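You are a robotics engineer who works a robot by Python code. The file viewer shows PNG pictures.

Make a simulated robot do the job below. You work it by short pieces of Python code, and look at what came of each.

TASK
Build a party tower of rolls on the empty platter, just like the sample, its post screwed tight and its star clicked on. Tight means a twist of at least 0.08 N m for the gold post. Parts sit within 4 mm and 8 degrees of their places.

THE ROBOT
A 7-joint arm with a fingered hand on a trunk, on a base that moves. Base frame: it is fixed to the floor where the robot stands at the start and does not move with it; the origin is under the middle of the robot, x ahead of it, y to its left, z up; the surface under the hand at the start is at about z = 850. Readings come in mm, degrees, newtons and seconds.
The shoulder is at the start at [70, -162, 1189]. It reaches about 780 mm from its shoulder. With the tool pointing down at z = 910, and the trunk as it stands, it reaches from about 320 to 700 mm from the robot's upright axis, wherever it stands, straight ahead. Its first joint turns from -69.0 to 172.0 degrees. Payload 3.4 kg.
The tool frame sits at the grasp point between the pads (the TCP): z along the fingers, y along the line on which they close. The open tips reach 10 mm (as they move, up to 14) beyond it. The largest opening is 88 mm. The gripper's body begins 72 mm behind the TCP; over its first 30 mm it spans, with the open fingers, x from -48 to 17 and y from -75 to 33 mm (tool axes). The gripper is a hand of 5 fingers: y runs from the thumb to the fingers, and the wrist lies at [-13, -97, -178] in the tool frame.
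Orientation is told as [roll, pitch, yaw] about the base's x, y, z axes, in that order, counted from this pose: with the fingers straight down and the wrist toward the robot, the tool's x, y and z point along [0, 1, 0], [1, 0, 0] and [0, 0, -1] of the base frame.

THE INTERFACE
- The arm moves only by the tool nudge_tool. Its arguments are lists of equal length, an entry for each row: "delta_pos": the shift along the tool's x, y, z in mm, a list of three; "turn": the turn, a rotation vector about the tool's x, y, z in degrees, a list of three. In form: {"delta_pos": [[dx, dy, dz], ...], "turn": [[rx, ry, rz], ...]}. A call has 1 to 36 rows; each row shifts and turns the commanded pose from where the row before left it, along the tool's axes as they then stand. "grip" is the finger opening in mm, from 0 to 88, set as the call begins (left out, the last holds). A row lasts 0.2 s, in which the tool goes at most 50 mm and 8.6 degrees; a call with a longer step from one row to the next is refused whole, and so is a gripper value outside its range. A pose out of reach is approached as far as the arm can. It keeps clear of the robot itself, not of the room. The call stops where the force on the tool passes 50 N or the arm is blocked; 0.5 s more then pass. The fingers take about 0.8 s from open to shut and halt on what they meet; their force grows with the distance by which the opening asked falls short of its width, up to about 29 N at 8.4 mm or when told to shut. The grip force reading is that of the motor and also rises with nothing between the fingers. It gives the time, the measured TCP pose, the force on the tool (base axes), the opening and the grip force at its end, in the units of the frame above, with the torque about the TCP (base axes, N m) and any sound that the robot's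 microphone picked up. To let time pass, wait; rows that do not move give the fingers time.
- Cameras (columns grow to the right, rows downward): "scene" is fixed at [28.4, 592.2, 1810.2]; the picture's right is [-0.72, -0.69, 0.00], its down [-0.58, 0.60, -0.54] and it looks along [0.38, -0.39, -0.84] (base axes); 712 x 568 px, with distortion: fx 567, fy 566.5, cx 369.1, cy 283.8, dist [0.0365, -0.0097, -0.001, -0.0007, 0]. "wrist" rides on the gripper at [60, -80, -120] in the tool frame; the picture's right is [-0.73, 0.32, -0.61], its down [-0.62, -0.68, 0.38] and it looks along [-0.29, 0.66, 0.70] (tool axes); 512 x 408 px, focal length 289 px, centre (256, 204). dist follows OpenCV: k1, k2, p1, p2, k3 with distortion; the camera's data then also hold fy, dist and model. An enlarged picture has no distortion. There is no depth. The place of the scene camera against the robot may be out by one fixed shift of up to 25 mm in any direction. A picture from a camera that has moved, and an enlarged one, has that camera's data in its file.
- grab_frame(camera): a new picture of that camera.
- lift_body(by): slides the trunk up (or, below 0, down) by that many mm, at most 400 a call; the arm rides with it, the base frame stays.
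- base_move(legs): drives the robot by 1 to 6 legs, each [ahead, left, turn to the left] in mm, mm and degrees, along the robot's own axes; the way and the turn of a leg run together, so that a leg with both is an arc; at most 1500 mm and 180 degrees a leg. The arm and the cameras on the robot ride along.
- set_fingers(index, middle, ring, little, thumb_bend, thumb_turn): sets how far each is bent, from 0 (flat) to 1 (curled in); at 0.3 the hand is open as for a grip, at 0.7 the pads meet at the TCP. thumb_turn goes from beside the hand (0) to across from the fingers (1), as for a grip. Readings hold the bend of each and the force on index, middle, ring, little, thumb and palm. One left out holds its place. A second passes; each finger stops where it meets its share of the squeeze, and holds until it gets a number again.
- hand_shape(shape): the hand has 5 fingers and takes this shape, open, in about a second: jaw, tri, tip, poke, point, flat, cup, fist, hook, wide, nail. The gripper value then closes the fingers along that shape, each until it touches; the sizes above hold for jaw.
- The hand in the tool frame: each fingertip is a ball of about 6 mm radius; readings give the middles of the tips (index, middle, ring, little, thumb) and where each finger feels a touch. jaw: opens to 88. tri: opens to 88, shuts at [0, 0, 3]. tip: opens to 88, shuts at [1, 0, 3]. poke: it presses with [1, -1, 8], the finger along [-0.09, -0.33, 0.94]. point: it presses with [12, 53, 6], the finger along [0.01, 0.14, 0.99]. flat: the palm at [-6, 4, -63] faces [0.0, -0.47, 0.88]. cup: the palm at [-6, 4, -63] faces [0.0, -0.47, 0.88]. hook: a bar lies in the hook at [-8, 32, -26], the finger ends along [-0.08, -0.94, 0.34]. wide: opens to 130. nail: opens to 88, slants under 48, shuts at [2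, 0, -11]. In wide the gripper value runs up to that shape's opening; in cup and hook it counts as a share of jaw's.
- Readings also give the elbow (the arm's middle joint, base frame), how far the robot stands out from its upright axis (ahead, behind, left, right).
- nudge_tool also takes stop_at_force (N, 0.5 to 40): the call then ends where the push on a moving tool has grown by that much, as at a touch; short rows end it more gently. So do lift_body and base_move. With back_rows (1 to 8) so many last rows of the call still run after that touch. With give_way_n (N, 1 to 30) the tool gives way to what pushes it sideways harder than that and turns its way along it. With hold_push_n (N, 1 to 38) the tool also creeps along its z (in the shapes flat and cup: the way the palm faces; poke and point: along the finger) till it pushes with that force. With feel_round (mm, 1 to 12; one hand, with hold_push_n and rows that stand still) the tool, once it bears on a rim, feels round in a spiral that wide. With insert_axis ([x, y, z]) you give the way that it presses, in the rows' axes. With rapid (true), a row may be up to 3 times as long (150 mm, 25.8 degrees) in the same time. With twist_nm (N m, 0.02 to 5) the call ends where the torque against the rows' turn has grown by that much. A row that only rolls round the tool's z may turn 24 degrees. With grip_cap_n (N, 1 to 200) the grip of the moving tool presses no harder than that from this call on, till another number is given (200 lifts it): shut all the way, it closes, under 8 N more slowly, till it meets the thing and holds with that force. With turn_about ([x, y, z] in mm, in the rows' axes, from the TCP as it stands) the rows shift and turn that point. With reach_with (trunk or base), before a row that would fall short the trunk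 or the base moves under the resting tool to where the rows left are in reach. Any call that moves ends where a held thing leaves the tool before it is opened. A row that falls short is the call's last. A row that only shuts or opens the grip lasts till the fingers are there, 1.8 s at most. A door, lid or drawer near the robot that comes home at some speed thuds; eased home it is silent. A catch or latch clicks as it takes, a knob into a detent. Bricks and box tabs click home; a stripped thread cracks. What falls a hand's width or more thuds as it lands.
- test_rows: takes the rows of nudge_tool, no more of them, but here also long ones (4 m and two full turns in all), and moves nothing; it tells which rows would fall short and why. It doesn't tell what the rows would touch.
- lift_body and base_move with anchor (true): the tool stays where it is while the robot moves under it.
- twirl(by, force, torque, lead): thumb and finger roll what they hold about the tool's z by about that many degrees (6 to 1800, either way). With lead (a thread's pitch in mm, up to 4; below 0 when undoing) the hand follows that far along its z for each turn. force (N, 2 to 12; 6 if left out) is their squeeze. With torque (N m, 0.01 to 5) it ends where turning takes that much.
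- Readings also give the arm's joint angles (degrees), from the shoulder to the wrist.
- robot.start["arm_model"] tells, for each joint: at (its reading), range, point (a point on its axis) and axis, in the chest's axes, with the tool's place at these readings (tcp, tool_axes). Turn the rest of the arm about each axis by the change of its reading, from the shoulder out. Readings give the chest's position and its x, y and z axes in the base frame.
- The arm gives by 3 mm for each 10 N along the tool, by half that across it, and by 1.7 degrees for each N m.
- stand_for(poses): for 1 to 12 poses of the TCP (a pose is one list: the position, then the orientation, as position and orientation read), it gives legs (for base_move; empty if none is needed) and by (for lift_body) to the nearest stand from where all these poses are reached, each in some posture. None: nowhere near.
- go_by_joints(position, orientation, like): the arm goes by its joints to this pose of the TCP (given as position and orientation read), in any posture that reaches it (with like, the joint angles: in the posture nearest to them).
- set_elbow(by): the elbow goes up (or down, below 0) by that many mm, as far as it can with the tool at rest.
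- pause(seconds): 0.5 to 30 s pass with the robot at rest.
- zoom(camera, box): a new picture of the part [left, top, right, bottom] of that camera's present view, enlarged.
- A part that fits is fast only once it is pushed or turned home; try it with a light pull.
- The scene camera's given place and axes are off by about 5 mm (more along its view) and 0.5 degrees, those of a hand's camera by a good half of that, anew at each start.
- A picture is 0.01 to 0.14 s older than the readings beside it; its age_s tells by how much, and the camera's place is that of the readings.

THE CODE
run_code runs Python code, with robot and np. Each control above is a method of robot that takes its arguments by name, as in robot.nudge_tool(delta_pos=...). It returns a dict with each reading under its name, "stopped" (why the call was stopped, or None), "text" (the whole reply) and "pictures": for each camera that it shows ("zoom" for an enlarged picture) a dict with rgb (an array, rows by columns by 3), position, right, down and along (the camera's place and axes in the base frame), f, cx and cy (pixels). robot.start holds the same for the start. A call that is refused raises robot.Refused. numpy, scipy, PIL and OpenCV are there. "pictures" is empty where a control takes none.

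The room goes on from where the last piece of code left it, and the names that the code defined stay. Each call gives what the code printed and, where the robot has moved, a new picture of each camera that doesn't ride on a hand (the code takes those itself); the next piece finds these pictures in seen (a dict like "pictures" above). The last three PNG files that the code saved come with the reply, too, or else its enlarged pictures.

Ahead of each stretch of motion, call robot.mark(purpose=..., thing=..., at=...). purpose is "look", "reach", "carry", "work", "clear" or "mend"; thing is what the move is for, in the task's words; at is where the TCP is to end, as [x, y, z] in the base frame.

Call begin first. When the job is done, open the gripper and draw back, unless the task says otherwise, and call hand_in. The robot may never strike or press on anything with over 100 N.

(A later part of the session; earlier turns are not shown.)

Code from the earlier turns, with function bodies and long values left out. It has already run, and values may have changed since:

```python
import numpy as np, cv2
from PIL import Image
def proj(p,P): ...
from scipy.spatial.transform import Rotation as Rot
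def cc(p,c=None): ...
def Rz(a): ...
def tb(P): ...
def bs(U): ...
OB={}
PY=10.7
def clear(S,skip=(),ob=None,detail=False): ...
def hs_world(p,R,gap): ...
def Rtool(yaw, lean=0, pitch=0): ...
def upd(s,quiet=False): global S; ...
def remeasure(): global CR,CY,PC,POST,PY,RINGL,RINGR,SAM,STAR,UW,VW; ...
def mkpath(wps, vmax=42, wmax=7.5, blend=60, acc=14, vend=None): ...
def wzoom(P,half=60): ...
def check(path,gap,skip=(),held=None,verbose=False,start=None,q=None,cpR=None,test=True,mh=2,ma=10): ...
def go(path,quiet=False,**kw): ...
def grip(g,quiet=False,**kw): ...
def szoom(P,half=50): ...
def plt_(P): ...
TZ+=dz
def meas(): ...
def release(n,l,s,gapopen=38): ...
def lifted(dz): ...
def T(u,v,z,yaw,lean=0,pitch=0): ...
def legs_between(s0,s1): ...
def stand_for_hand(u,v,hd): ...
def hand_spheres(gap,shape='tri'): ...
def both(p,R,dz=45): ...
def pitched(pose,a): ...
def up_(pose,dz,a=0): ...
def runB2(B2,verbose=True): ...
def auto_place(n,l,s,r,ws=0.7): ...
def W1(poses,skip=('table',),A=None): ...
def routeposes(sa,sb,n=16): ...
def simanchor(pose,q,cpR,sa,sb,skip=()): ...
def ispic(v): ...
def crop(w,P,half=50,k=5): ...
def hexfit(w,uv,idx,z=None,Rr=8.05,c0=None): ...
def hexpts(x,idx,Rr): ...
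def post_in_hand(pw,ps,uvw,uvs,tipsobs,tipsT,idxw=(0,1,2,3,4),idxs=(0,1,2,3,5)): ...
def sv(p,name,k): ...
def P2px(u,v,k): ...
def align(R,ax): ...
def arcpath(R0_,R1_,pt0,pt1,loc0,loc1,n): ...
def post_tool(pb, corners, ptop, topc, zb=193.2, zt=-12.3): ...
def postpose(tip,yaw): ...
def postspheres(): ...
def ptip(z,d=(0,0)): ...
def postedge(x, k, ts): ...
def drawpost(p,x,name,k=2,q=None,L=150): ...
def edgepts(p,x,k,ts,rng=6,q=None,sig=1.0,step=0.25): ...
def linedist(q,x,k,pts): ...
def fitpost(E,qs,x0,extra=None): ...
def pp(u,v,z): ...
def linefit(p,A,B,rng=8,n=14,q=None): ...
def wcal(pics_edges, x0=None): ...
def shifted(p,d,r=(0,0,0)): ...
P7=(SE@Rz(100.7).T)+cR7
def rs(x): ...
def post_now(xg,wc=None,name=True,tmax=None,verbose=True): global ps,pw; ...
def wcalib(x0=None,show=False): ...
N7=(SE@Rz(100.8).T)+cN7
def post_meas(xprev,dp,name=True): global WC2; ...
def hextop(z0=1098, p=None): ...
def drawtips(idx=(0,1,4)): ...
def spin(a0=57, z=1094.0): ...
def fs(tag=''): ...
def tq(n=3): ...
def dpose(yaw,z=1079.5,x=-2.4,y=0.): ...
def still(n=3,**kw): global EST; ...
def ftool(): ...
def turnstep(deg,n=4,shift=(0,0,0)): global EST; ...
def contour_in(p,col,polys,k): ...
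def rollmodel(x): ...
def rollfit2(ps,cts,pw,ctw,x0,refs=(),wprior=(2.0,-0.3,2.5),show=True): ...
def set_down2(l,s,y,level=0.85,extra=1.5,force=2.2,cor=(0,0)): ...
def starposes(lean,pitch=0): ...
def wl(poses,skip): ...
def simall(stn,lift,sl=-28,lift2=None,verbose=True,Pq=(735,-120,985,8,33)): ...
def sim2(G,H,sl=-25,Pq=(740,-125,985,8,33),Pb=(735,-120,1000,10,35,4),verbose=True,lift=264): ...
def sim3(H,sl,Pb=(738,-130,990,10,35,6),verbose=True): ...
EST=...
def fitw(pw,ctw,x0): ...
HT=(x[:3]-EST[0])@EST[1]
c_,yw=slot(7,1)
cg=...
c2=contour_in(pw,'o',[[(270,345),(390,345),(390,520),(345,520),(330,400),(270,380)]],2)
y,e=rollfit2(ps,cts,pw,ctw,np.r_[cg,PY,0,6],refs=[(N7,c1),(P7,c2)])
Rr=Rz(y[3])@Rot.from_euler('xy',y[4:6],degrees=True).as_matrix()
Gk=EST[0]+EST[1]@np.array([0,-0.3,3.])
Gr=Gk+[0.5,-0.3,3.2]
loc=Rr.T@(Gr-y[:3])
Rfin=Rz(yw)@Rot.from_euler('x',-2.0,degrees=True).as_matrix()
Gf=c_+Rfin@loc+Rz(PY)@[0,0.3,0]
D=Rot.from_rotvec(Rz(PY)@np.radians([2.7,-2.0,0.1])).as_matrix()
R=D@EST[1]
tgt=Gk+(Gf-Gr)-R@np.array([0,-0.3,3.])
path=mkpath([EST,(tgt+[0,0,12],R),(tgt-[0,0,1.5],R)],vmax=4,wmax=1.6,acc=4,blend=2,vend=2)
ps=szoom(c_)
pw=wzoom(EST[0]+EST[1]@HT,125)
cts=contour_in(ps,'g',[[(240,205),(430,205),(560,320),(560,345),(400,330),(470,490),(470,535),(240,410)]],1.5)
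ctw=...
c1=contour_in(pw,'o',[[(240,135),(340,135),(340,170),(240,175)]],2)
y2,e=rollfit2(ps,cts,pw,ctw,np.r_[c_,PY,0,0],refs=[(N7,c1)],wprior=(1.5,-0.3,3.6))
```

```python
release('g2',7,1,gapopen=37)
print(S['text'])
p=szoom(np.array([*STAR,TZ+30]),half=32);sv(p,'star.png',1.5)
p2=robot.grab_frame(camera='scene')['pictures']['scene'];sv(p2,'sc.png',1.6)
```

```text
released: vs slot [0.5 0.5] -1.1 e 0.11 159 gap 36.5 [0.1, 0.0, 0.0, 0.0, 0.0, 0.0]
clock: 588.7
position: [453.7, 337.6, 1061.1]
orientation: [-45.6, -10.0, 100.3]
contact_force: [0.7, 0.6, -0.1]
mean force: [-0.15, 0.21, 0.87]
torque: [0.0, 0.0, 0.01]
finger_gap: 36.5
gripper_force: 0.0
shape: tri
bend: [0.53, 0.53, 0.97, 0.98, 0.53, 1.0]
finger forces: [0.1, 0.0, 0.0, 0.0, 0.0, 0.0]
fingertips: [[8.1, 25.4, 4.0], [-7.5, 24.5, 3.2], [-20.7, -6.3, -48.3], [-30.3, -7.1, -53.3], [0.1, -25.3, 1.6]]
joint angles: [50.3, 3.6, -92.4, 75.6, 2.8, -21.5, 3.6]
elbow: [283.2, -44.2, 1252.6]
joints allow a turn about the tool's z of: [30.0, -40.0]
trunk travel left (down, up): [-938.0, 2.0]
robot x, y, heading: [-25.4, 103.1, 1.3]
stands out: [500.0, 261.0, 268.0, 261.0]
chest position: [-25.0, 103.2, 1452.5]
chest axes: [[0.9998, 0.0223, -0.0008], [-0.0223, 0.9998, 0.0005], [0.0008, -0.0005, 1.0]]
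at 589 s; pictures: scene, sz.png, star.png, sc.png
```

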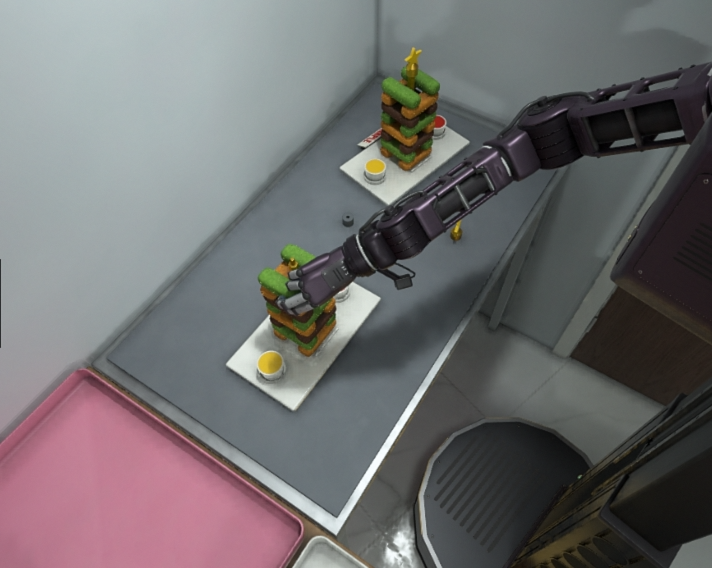

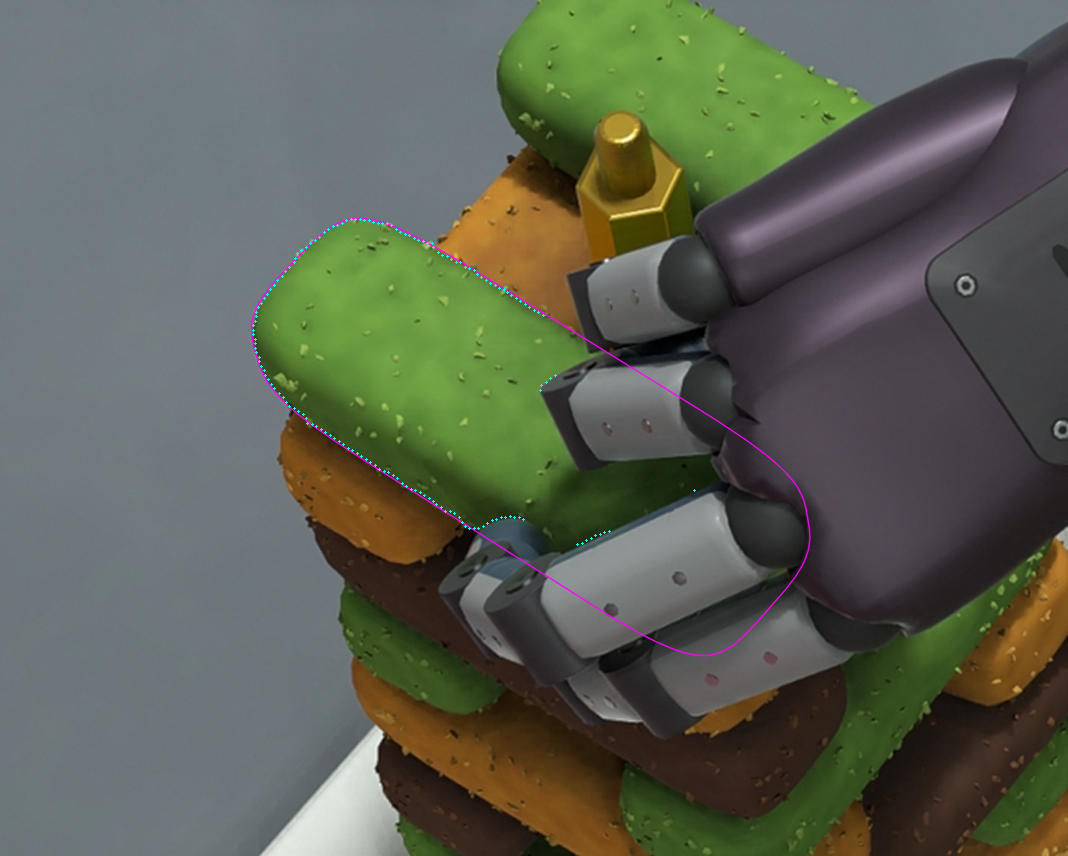

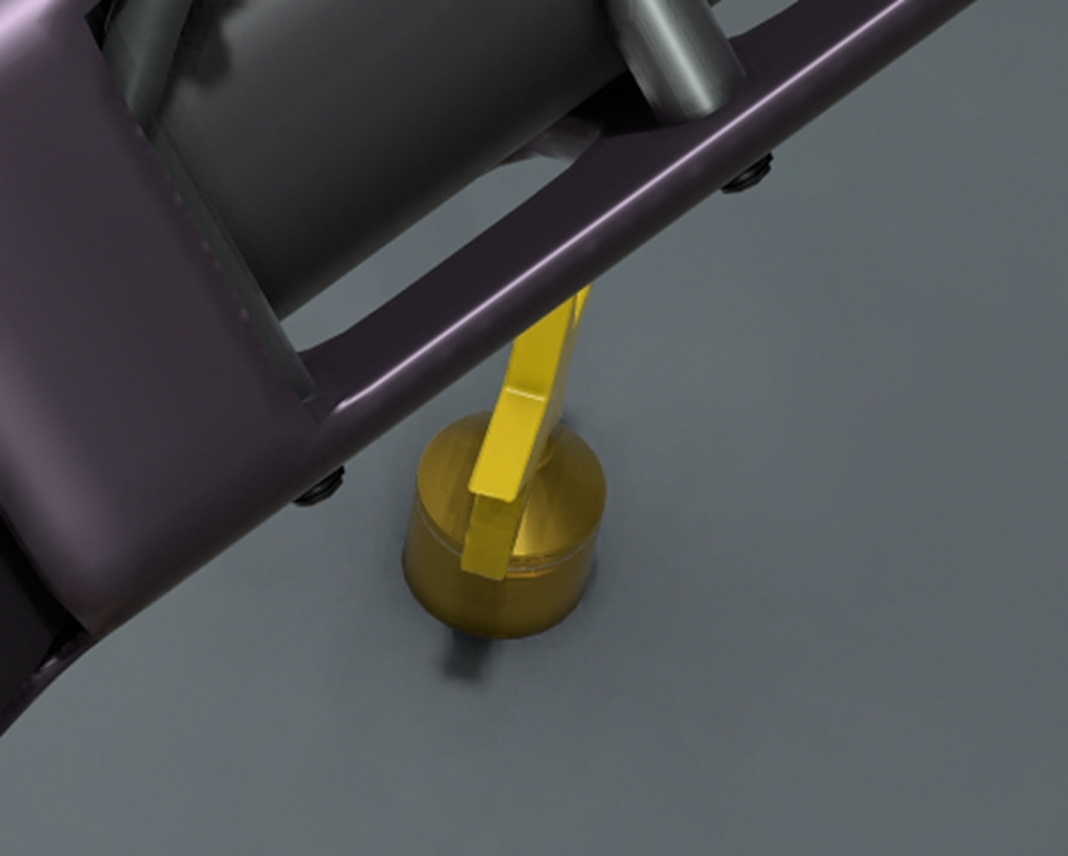

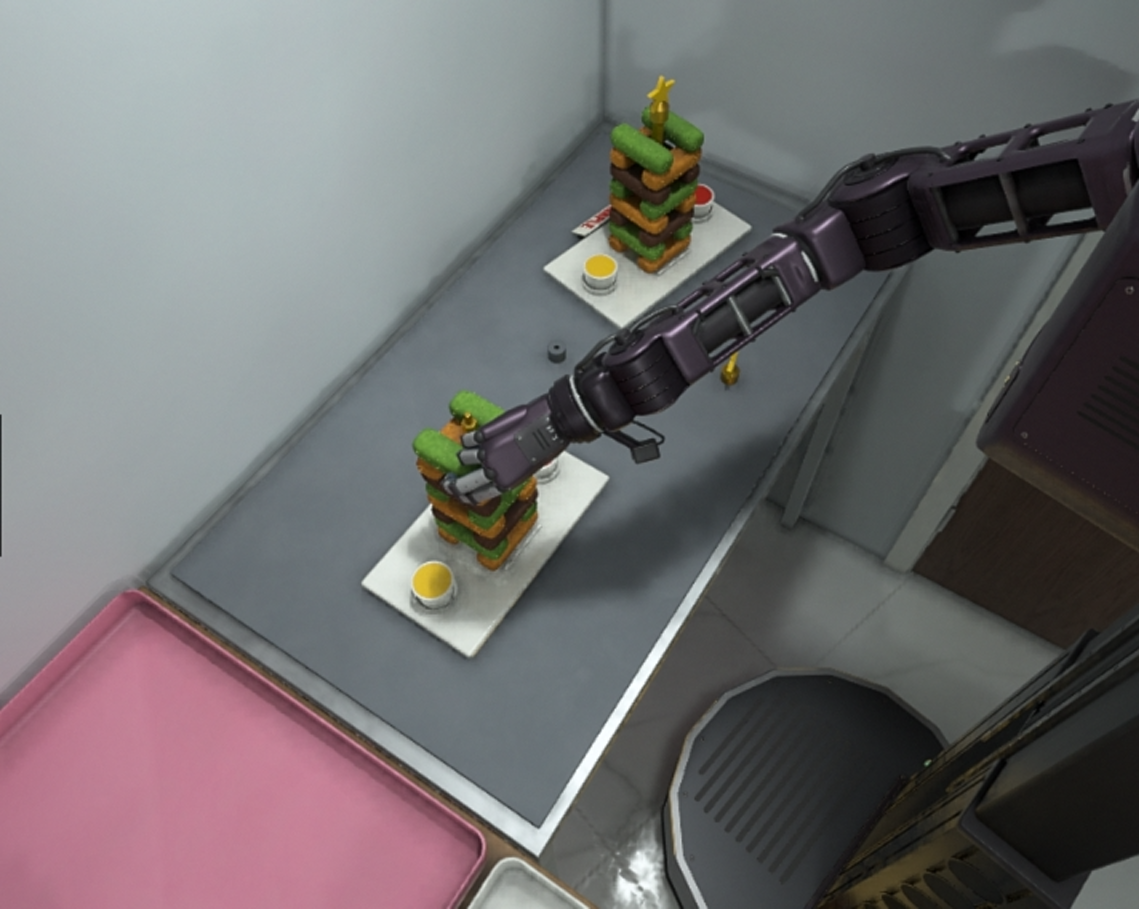

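```python
print(EST[0],meas()[0],tb(EST[0]))
sl=-22;sp=starposes(sl)
w=[EST,lifted(62),T(490,100,1130,60,15),T(440,-70,1000,25,sl*0.5),(sp[0][0]+[0,0,45],sp[0][1])]
path=mkpath(w,blend=40,vmax=40)
ok=check(path,37,verbose=True)
print([k for k in OB])
print(OB['star'])
```

```text
[ 453.4  335.7 1060.4] [ 453.3  336.7 1060.8] [ 512.8  235.  1060.4]
0 [ 512.8  235.  1071.5] [ 52.   4. -93.  78.   4. -23.   4.] sw 110 e 0.0 (2.3, 'T7+1', 25) (155.2, 'T7-1', 0) 
1 [ 512.7  234.3 1095.1] [ 55.   6. -93.  82.   7. -26.   4.] sw 108 e 0.2 (9.2, 'hex', 25) (169.9, 'T7-1', 0) 
2 [ 511.   224.4 1118.3] [ 59.   8. -94.  88.  13. -31.   5.] sw 105 e 0.0 (16.4, 'pin', 25) (190.9, 'T7-1', 0) 
3 [ 507.4  202.9 1124.2] [ 61.  10. -94.  92.  18. -36.   7.] sw 104 e 0.0 (24.0, 'pin', 14) (208.2, 'T7-1', 0) 
4 [ 503.3  178.4 1125.6] [ 63.  13. -93.  95.  25. -40.   9.] sw 102 e 0.0 (20.0, 'pin', 14) (223.8, 'T7-1', 0) 
5 [ 499.1  154.  1127. ] [ 65.  16. -93.  97.  31. -44.  10.] sw 101 e 0.0 (33.4, 'pin', 14) (239.0, 'T7-1', 0) 
6 [ 495.   129.5 1128.3] [ 66.  18. -92.  98.  38. -47.  12.] sw 99 e 0.1 (46.9, 'T7-1', 9) (253.8, 'T7-1', 0) 
7 [ 490.1  104.3 1125.9] [ 67.  21. -91.  99.  43. -49.  13.] sw 98 e 0.0 (55.7, 'T7-1', 9) (266.6, 'T7-1', 0) 
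8 [ 483.2   77.  1112.1] [ 65.  25. -91. 100.  45. -48.  16.] sw 98 e 0.1 (67.7, 'T7-1', 9) (255.2, 'rightwall', 4) 
9 [ 474.7   48.1 1090.3] [ 62.  30. -89. 100.  44. -45.  19.] sw 98 e 0.2 (82.3, 'T7-1', 11) (235.2, 'rightwall', 4) 
10 [ 466.2   19.2 1068.2] [ 58.  34. -88.  99.  45. -42.  21.] sw 97 e 0.0 (103.6, 'T7-1', 12) (218.0, 'rightwall', 4) 
11 [ 457.7   -9.8 1046.1] [ 55.  38. -87.  97.  47. -37.  23.] sw 96 e 0.0 (132.8, 'T7-1', 12) (203.9, 'rightwall', 4) 
12 [ 449.2  -38.7 1023.9] [ 52.  41. -87.  94.  50. -32.  24.] sw 93 e 0.0 (124.5, 'star', 25) (192.7, 'rightwall', 4) 
13 [ 439.6  -68.2 1002.5] [ 50.  44. -88.  90.  55. -27.  22.] sw 89 e 0.0 (90.5, 'star', 25) (183.1, 'rightwall', 4) 
14 [427.6 -99.  982.5] [ 49.  47. -90.  86.  66. -19.  17.] sw 83 e 0.0 (59.6, 'star', 25) (173.8, 'rightwall', 4) 
15 [ 414.8 -128.9  964.4] [ 49.  49. -95.  80.  91. -12.  -3.] sw 75 e 0.1 (37.6, 'star', 25) (167.1, 'rightwall', 4) 
16 [ 406.7 -147.7  953. ] [ 41.  49. -86.  76. 107. -14. -22.] sw 78 e 0.0 (27.4, 'star', 25) (167.6, 'rightwall', 4) 
17 [ 403.4 -155.4  948.3] [ 38.  49. -82.  74. 111. -16. -27.] sw 79 e 0.0 (20.7, 'star', 14) (168.9, 'rightwall', 4) 
18 rows; hand (2.3, 'T7+1', 25, 0) arm (155.2, 'T7-1', 0, 0) held  ikerr 0.2 margins [27. 39.] q end [ 38.  49. -82.  74. 111. -16. -27.] sw 79
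['sample', 'splat', 'spost', 'sstar', 'syel', 'sred', 'sign', 'stand', 'plat', 'socket', 'star', 'red', 'yel', 'tray', 'T0+1', 'T0-1', 'T1+1', 'T1-1', 'T2-1', 'T2+1', 'T3+1', 'T3-1', 'T4+1', 'T4-1', 'T5-1', 'T5+1', 'T6-1', 'T6+1', 'hex', 'pin', 'T7-1', 'T7+1']
('box', array([426.8, -68.9, 889.3]), 25, array([11, 24, 29]))
at 589 s; pictures: scene
```

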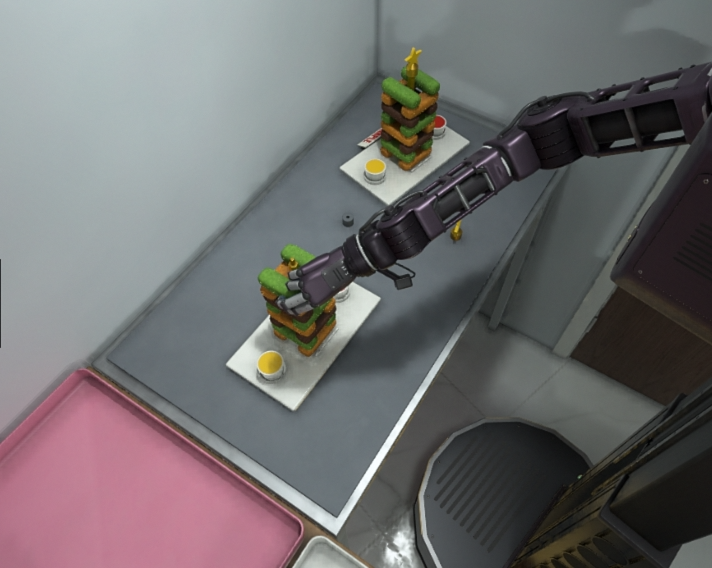

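```python
w=[EST,(EST[0]+[-2,0,70],EST[1]),T(485,100,1132,60,15),T(440,-70,1000,25,sl*0.5),(sp[0][0]+[0,0,45],sp[0][1])]
path=mkpath(w,blend=36,vmax=40)
if check(path,37):
    robot.mark(purpose='reach',thing='star',at=sp[0][0].round(1).tolist())
    go(path,quiet=False)
    EST=meas()
    pw=wzoom(np.array([*STAR,TZ+35]),half=70);sv(pw,'w.png',2)
    ps=szoom(np.array([*STAR,TZ+40]),half=40);sv(ps,'s.png',1.5)
```

```text
18 rows; hand (2.2, 'T7+1', 25, 0) arm (155.5, 'T7-1', 0, 0) held  ikerr 0.3 margins [27. 39.] q end [ 38.  49. -81.  74. 111. -16. -27.] sw 79
t 593.2 stop  | pos [423.9, -70.2, 948.8] tb [ 400.3 -156.1  948.8] ori [21.9, 0.2, 25.1] | F [-0.4, -0.4, 0.5] gap 36.4 ff [0.1, 0.0, 0.0] False | q [39, 50, -83, 76, 107, -16, -22] sw 79 cz 1451.7
   err [-2.7 -1.5  0.6] [-0.19, 0.11, 0.07]
at 593 s; pictures: scene, w.png, s.png
```

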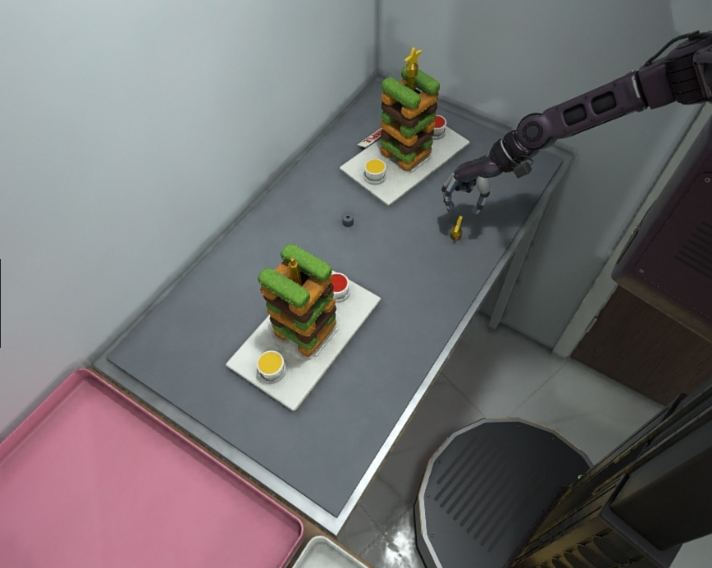

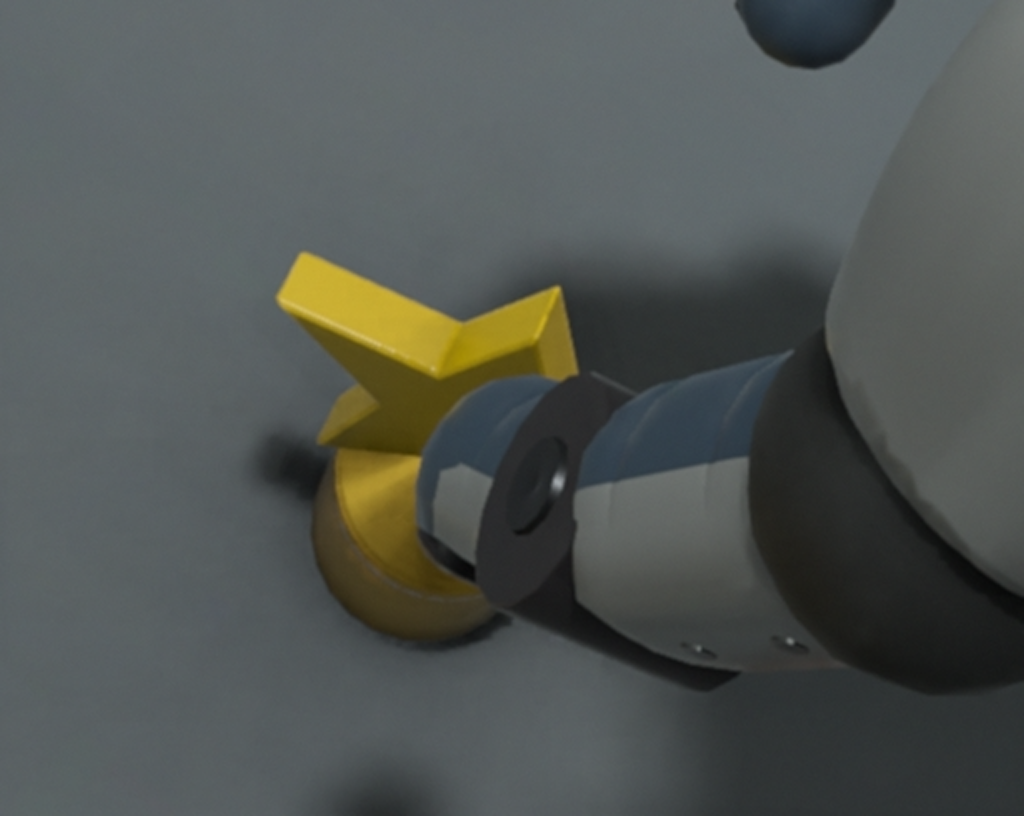

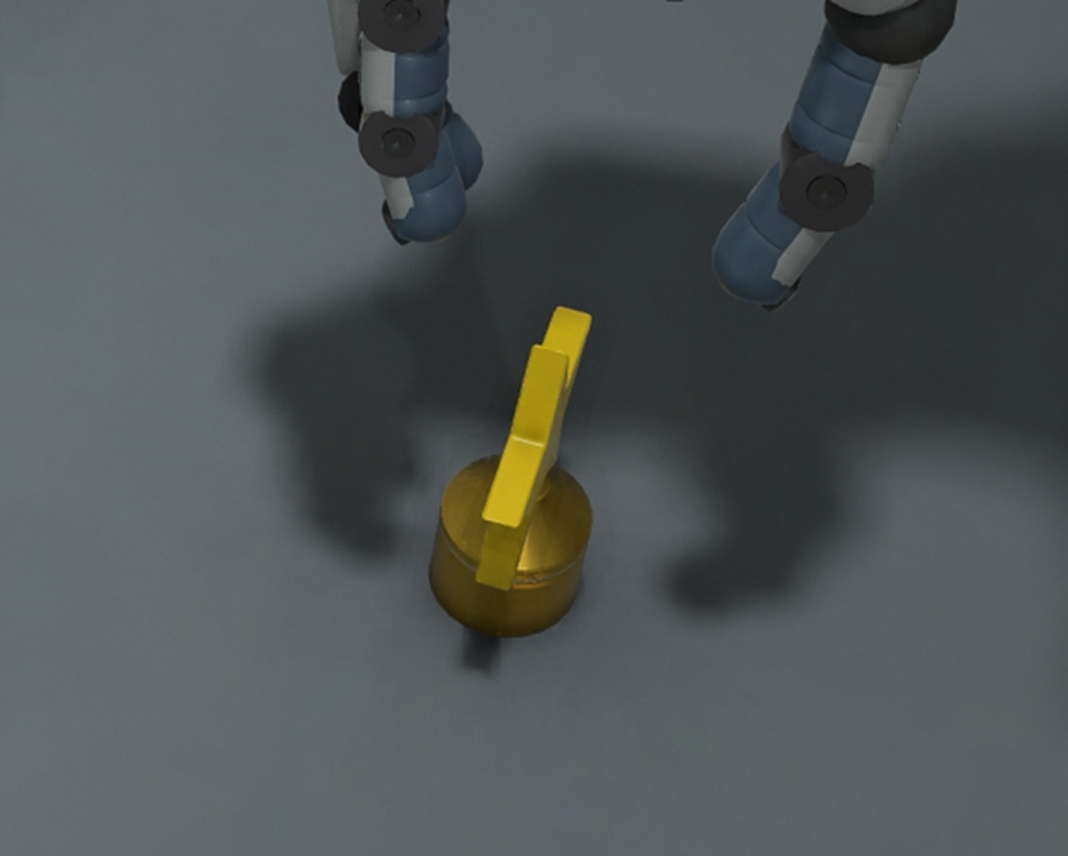

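```python
from scipy.optimize import least_squares
def starpts(R,r,t):
    # local: x along the plate (index side), y across (finger side), z up from the plate centre
    d={}
    for nm,a,rad in [('top',90,R),('iv+',54,r),('arm+',18,R),('iw+',-18,r),('leg+',-54,R),('iv-',126,r),('arm-',162,R),('iw-',198,r),('leg-',234,R)]:
        for s,sn in((1,'f'),(-1,'t')): d[nm+sn]=np.array([rad*np.cos(np.radians(a)),s*t/2,rad*np.sin(np.radians(a))])
    return d
def starR(yaw):  # columns: plate direction (index side), finger side, up  (left-handed like the tool's x,y,-z)
    R=Rtool(yaw);return np.c_[R[:,0],R[:,1],[0,0,1]]
W={'arm+t':(277,298),'arm+f':(303,253),'iv+t':(440,375),'iv+f':(461,321),'topt':(538,338),'topf':(559,287),'iw+t':(380,403),'leg+t':(317,442)}
Sx={'arm+f':(483,517),'arm+t':(519,525),'iv+f':(511,437),'iv+t':(543,443),'topf':(533,346),'topt':(568,355),'arm-f':(558,307),'arm-t':(591,315),'leg+f':(476,581),'leg+t':(511,589)}
def circ(c,r,n=72): a=np.linspace(0,2*np.pi,n);return np.c_[c[0]+r*np.cos(a),c[1]+r*np.sin(a),np.full(n,c[2])]
capS=[(430,572),(440,603),(470,628),(505,636),(545,626),(575,598)]
def res(x):
    cx,cy,cz,yaw,R,r,t,ox,oy,oz,rc=x;d=starpts(R,r,t);M=starR(yaw);c=np.array([cx,cy,cz]);e=[]
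    for k,uv in W.items(): e+=list(proj(cc(pw),c+M@d[k]-[ox,oy,oz])[0]-(np.array(uv)+.5)/2+.5)
    for k,uv in Sx.items(): e+=list(proj(cc(ps),c+M@d[k])[0]-(np.array(uv)+.5)/1.5+.5)
    C=proj(cc(ps),circ([cx,cy,TZ+0.3],rc,720))
    for uv in capS: e.append(np.min(np.linalg.norm(C-((np.array(uv)+.5)/1.5-.5),axis=1)))
    e+=[ox/5,oy/5,oz/5]
    return e
r_=least_squares(res,[*STAR,TZ+38,25,21,9,5,0,0,0,11]);print(r_.x.round(2),r_.x[2]-TZ,np.std(r_.fun).round(2));print(np.round(r_.fun,1))
SF=r_.x.copy()
print(S['fingertips'],EST[0])
import inspect
```

```text
[427.4 -69.4 894.5  24.7  23.5  10.3   5.4   1.8  -1.5   0.6  11.8] 34.25415068190307 0.67
[-0.1  1.2  0.2 -0.5 -0.7 -0.8  0.8  1.3 -0.6  0.   0.6 -0.6 -0.2 -0.5
  0.1  0.1  0.2  0.3 -1.3  1.1  0.3 -1.   1.2  1.   0.7 -0.6 -0.1 -0.5
 -0.6 -0.1 -0.6  0.5  0.5 -0.9 -0.9 -0.1  0.1  0.2  0.7  0.3  1.3  0.2
  0.4 -0.3  0.1]
[[8.6, 24.3, 4.5], [-7.5, 24.5, 3.2], [-20.7, -6.6, -47.0], [-31.0, -7.1, -51.5], [0.1, -25.3, 1.6]] [424.1 -70.4 948.9]
at 593 s; pictures: none, as the robot has not moved
```

```python
def stardraw(p,k,c,M,name,off=np.zeros(3),tips=True,extra=[]):
    q=cc(p);im=cv2.resize(p['rgb'],None,fx=k,fy=k,interpolation=cv2.INTER_CUBIC).copy();d=starpts(*SF[4:7])
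    def px(P): return (proj(q,P-off)*k+(k-1)/2).round().astype(np.int32)
    order=['leg+','iw+','arm+','iv+','top','iv-','arm-','iw-','leg-']
    for sn in 'ft': cv2.polylines(im,[px(np.array([c+M@d[o+sn] for o in order]))],False,(255,0,255),1)
    h=SF[2]-TZ
    for z in(-h,-h+15): cv2.polylines(im,[px(c+circ([0,0,z],SF[10])@M.T)],True,(255,0,255),1)
    for E in extra: cv2.polylines(im,[px(E)],False,(255,60,60),1)
    if tips:
        for i in(0,1,4):
            t=EST[0]+EST[1]@np.array(S['fingertips'][i]);u,v=proj(q,t)[0]*k+(k-1)/2;r=6*q['f']*k/((t-q['position'])@q['along'])
            cv2.circle(im,(int(u),int(v)),int(r),(0,255,255),1);cv2.circle(im,(int(u),int(v)),2,(0,255,255),-1)
    Image.fromarray(im).save(name)
pw2=wzoom(EST[0]+[0,0,-15],half=100)
stardraw(pw2,2,SF[:3],starR(SF[3]),'w.png',SF[7:10]);stardraw(ps,1.5,SF[:3],starR(SF[3]),'s.png')
p3=szoom(np.array([*bs([613,-298,0])[:2],1110]),half=32);sv(p3,'samp.png',1.5)
```

```text
at 593 s; pictures: w.png, s.png, samp.png
```

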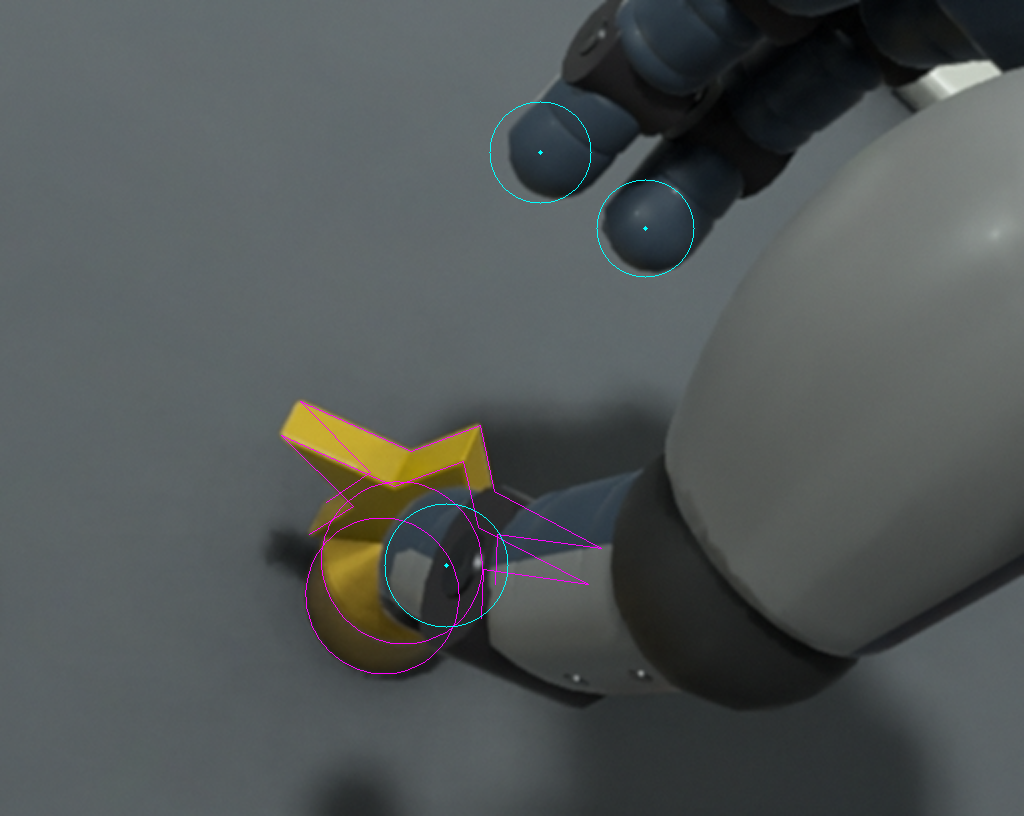

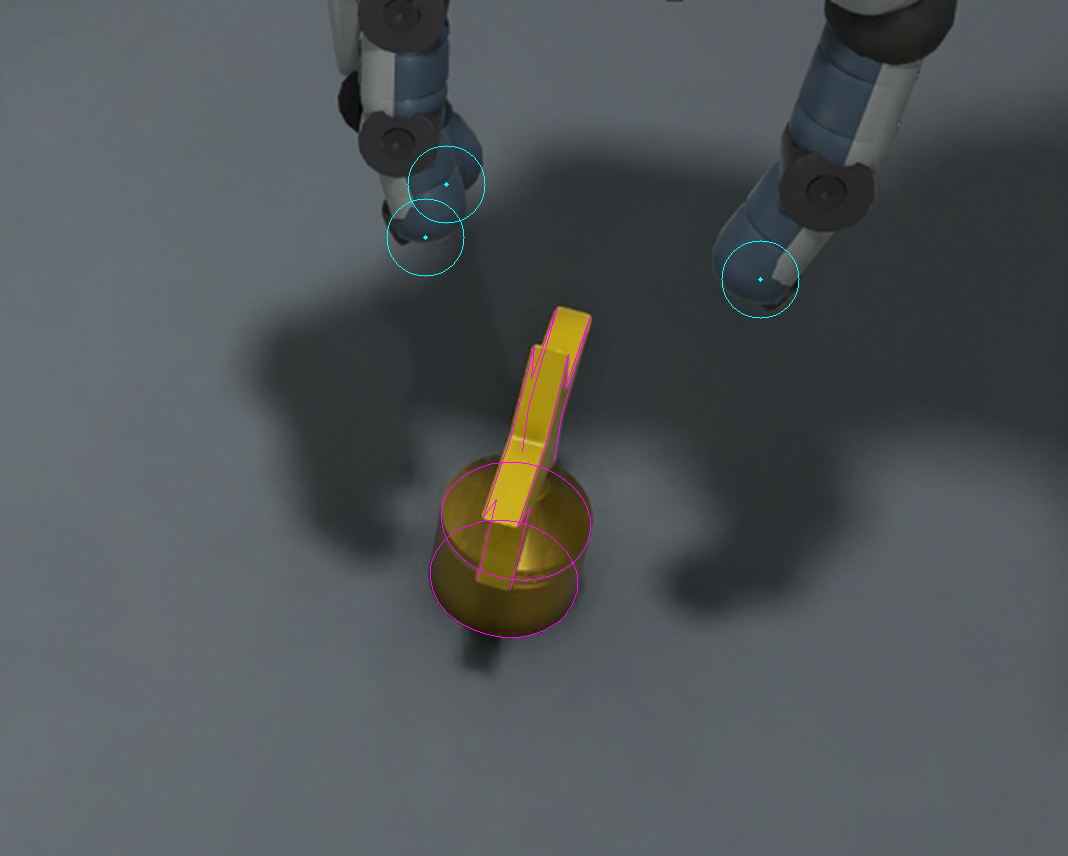

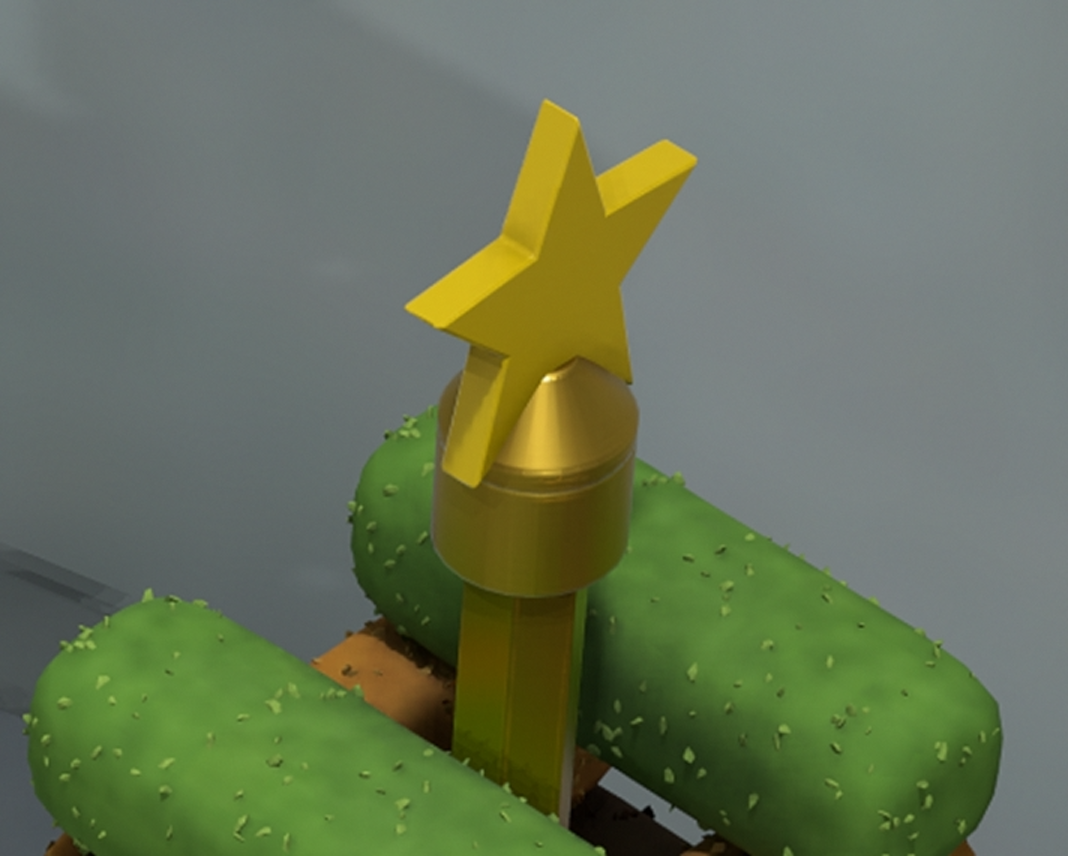

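```python
def tri2(pw,uvw,ps,uvs,off,kw=2,ks=1.5):
    def f(P): return np.r_[proj(cc(pw),P-off)[0]-((np.array(uvw)+.5)/kw-.5),proj(cc(ps),P)[0]-((np.array(uvs)+.5)/ks-.5)]
    r=least_squares(f,EST[0]);return r.x,np.abs(r.fun).max()
M=starR(SF[3]);dl=[]
for i,a,b in[(0,(557,152),(427,205)),(1,(649,226),(446,153)),(4,(447,548),(756,260))]:
    P,e=tri2(pw2,a,ps,b,SF[7:10]);K=EST[0]+EST[1]@np.array(S['fingertips'][i]);dl.append(P-K)
    print(i,'visual rel star',M.T@(P-SF[:3]),'kin rel star',M.T@(K-SF[:3]),'diff base',P-K,'tool',EST[1].T@(P-K-SF[7:10]),round(e,1))
print(np.mean(dl,0))
# sample star fit
Sp={'arm+f':(405,307),'arm+t':(440,329),'iv+f':(502,235),'iv+t':(535,257),'topf':(545,99),'topt':(579,119),'arm-f':(666,140),'arm-t':(697,160),'leg+f':(443,472),'leg+t':(478,488),'iw+t':(509,360),'iv-t':(606,215),'iw-t':(620,288),'leg-t':(632,382)}
def res3(x):
    d=starpts(*SF[4:7]);M=starR(x[3]);return np.concatenate([proj(cc(p3),x[:3]+M@d[k])[0]-((np.array(uv)+.5)/1.5-.5) for k,uv in Sp.items()])
r3=least_squares(res3,[*bs([613,-298,0])[:2],1128,10]);print(r3.x,tb(r3.x[:3]),np.std(r3.fun))
print(OB['splat'],OB['spost'],OB['plat'])
```

```text
0 visual rel star [ 6.3 21.9 55.7] kin rel star [10.3 20.9 53.3] diff base [ 2.7 -3.2  2.3] tool [-1.1  0.1 -2.3] 0.9
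1 visual rel star [-7.8 22.  51.3] kin rel star [-5.1 21.1 48.6] diff base [ 1.9 -2.1  2.8] tool [ 0.3 -0.1 -2.2] 3.2
4 visual rel star [ -0.3 -27.2  55.7] kin rel star [  1.  -28.7  53. ] diff base [ 1.9 -0.5  2.7] tool [ 1.5  0.5 -1.6] 0.7
[ 2.2 -1.9  2.6]
[ 659.1 -163.2 1130.8   -0.6] [ 611.2 -295.6 1130.8] 1.056071009019366
('box', array([ 661.5, -166.5,  866.5]), -1.0, array([ 79, 138,   6])) ('cyl', array([ 661.5, -166.5]), 12, 1074.5, 1119.5) ('box', array([483.1, 312. , 866.5]), np.float64(10.489575657344616), array([ 79, 138,   6]))
at 593 s; pictures: none, as the robot has not moved
```

```python
Rg=Rtool(SF[3],sl);ck=SF[:3]-SF[7:10]
g=ck+[0,0,0.6]-Rg@np.array([0,-0.5,3]);print(g,EST[0])
path=mkpath([EST,(g+[0,0,34],Rg),(g,Rg)],vmax=16,acc=7,blend=12,vend=4)
if check(path,21,skip=('star',)):
    robot.mark(purpose='reach',thing='star',at=g.round(1).tolist())
    go(path,grip=21)
    EST=meas()
    pw=wzoom(SF[:3],half=80);ps=szoom(SF[:3],half=32)
    stardraw(pw,2,SF[:3],starR(SF[3]),'w.png',SF[7:10]);stardraw(ps,1.5,SF[:3],starR(SF[3]),'s.png')
    M=starR(SF[3])
    for i in(0,1,4): print(M.T@(EST[0]+EST[1]@np.array(S['fingertips'][i])-ck))
```

```text
[426.5 -68.7 897.3] [424.1 -70.4 948.9]
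6 rows; hand (24.2, 'table', 14, 5) arm (168.1, 'rightwall', 4, 0) held  ikerr 0.3 margins [47. 57.] q end [ 29.  40. -68.  59. 117. -22. -45.] sw 90
t 594.8 stop  | pos [427.3, -66.3, 896.9] tb [ 404.4 -153.   896.9] ori [22.2, -0.2, 24.8] | F [0.5, -0.2, -0.2] gap 20.9 ff [0.0, 0.1, 0.1] False | q [29, 40, -67, 59, 116, -22, -44] sw 91 cz 1451.7
   err [ 1.   1.6 -0.3] [0.24, -0.13, 0.06]
[ 7.5 18.5  3.4]
[-5.2 18.  -2.5]
[  1.  -14.8   1.2]
at 595 s; pictures: scene, w.png, s.png
```

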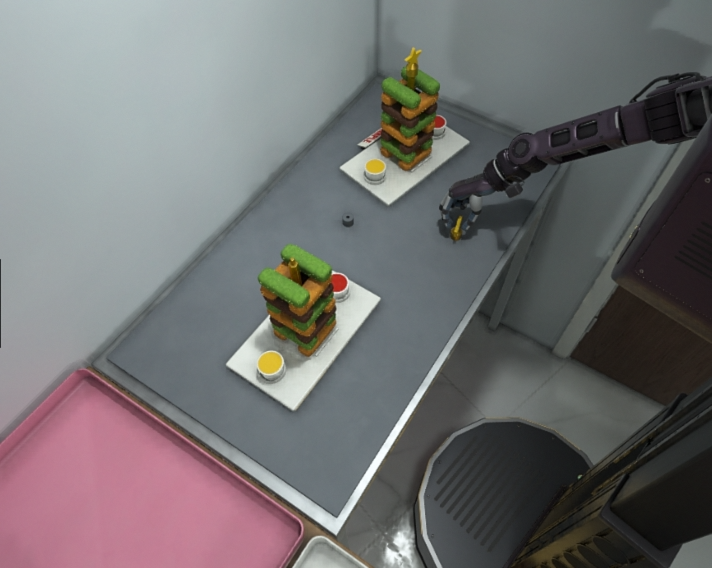

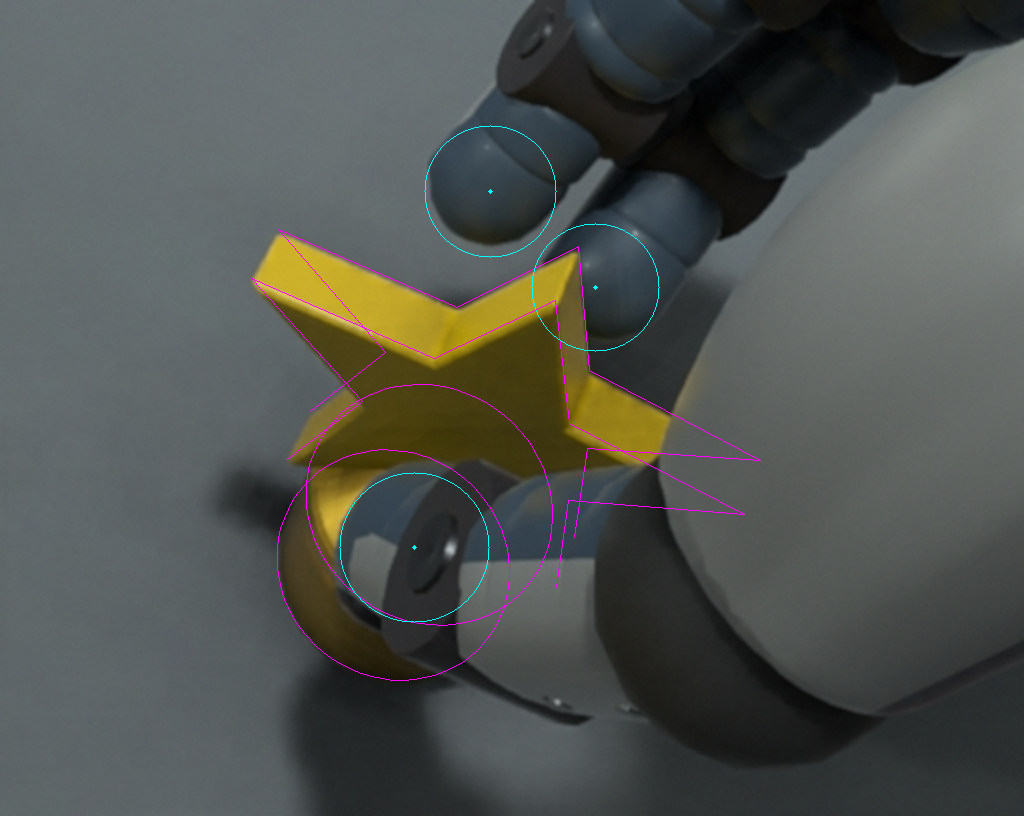

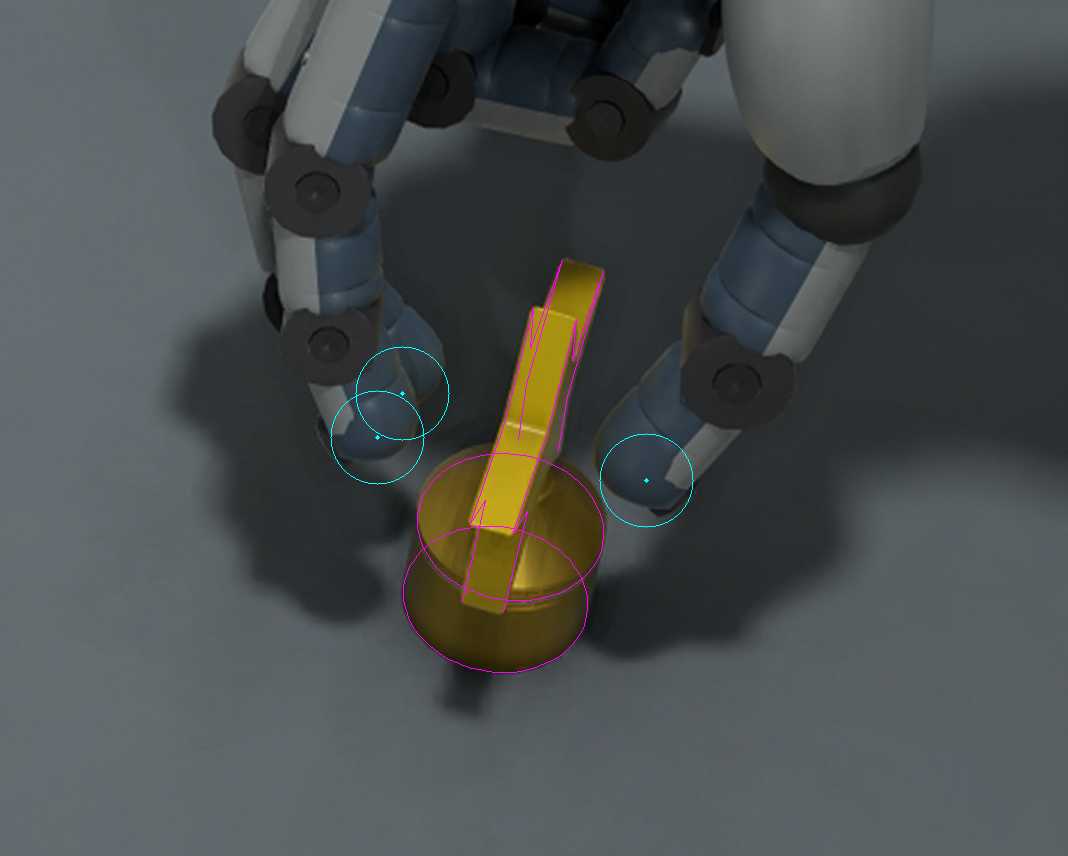

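```python
M=starR(SF[3]);g2=EST[0]+M@np.array([-0.8,-1.8,0])
go([(g2,Rg),(g2,Rg)],grip=13);EST=meas()
rel=np.array([M.T@(EST[0]+EST[1]@np.array(S['fingertips'][i])-ck) for i in(0,1,4)]);print(rel)
mid=(rel[:2,1].mean()+rel[2,1])/2;print('mid',mid)
if abs(mid)<1.3:
    grip(0,grip_cap_n=7);EST=meas();print(S['finger forces'],S['fingertips'])
pw=wzoom(SF[:3],half=80);ps=szoom(SF[:3],half=32)
stardraw(pw,2,SF[:3],starR(SF[3]),'w.png',SF[7:10]);stardraw(ps,1.5,SF[:3],starR(SF[3]),'s.png')
```

```text
t 596.5 stop  | pos [426.5, -67.5, 898.3] tb [ 403.4 -154.   898.3] ori [22.0, 0.3, 24.9] | F [-0.3, 0.4, 0.5] gap 12.6 ff [0.0, 0.0, 0.0] False | q [29, 40, -68, 60, 116, -22, -43] sw 90 cz 1451.7
   err [0.4 0.3 1.3] [-0.03, 0.31, 0.07]
[[  8.7  13.5   3.4]
 [ -6.2  14.2  -0.4]
 [ -0.  -14.4   1. ]]
mid -0.31817599215838577
t 597.9 stop  | pos [426.4, -67.4, 898.2] tb [ 403.3 -153.9  898.2] ori [22.0, 0.3, 24.9] | F [-0.4, 0.1, -0.6] gap 1.3 ff [3.6, 3.0, 6.5] False | q [29, 40, -68, 60, 116, -22, -43] sw 90 cz 1451.7
    mean force [0.02, 0.07, 0.32]
    touch [[6.1, 1.9, 2.9], [-7.8, 2.3, 3.0], None, None, [0.1, -2.7, 2.6]]
[3.6, 3.0, 0.1, 0.0, 6.5, 0.0] [[8.1, 5.4, 3.7], [-6.7, 7.1, 3.7], [-21.3, -5.8, -49.8], [-29.8, -6.6, -55.4], [0.7, -7.8, 2.5]]
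at 598 s; pictures: scene, w.png, s.png
```

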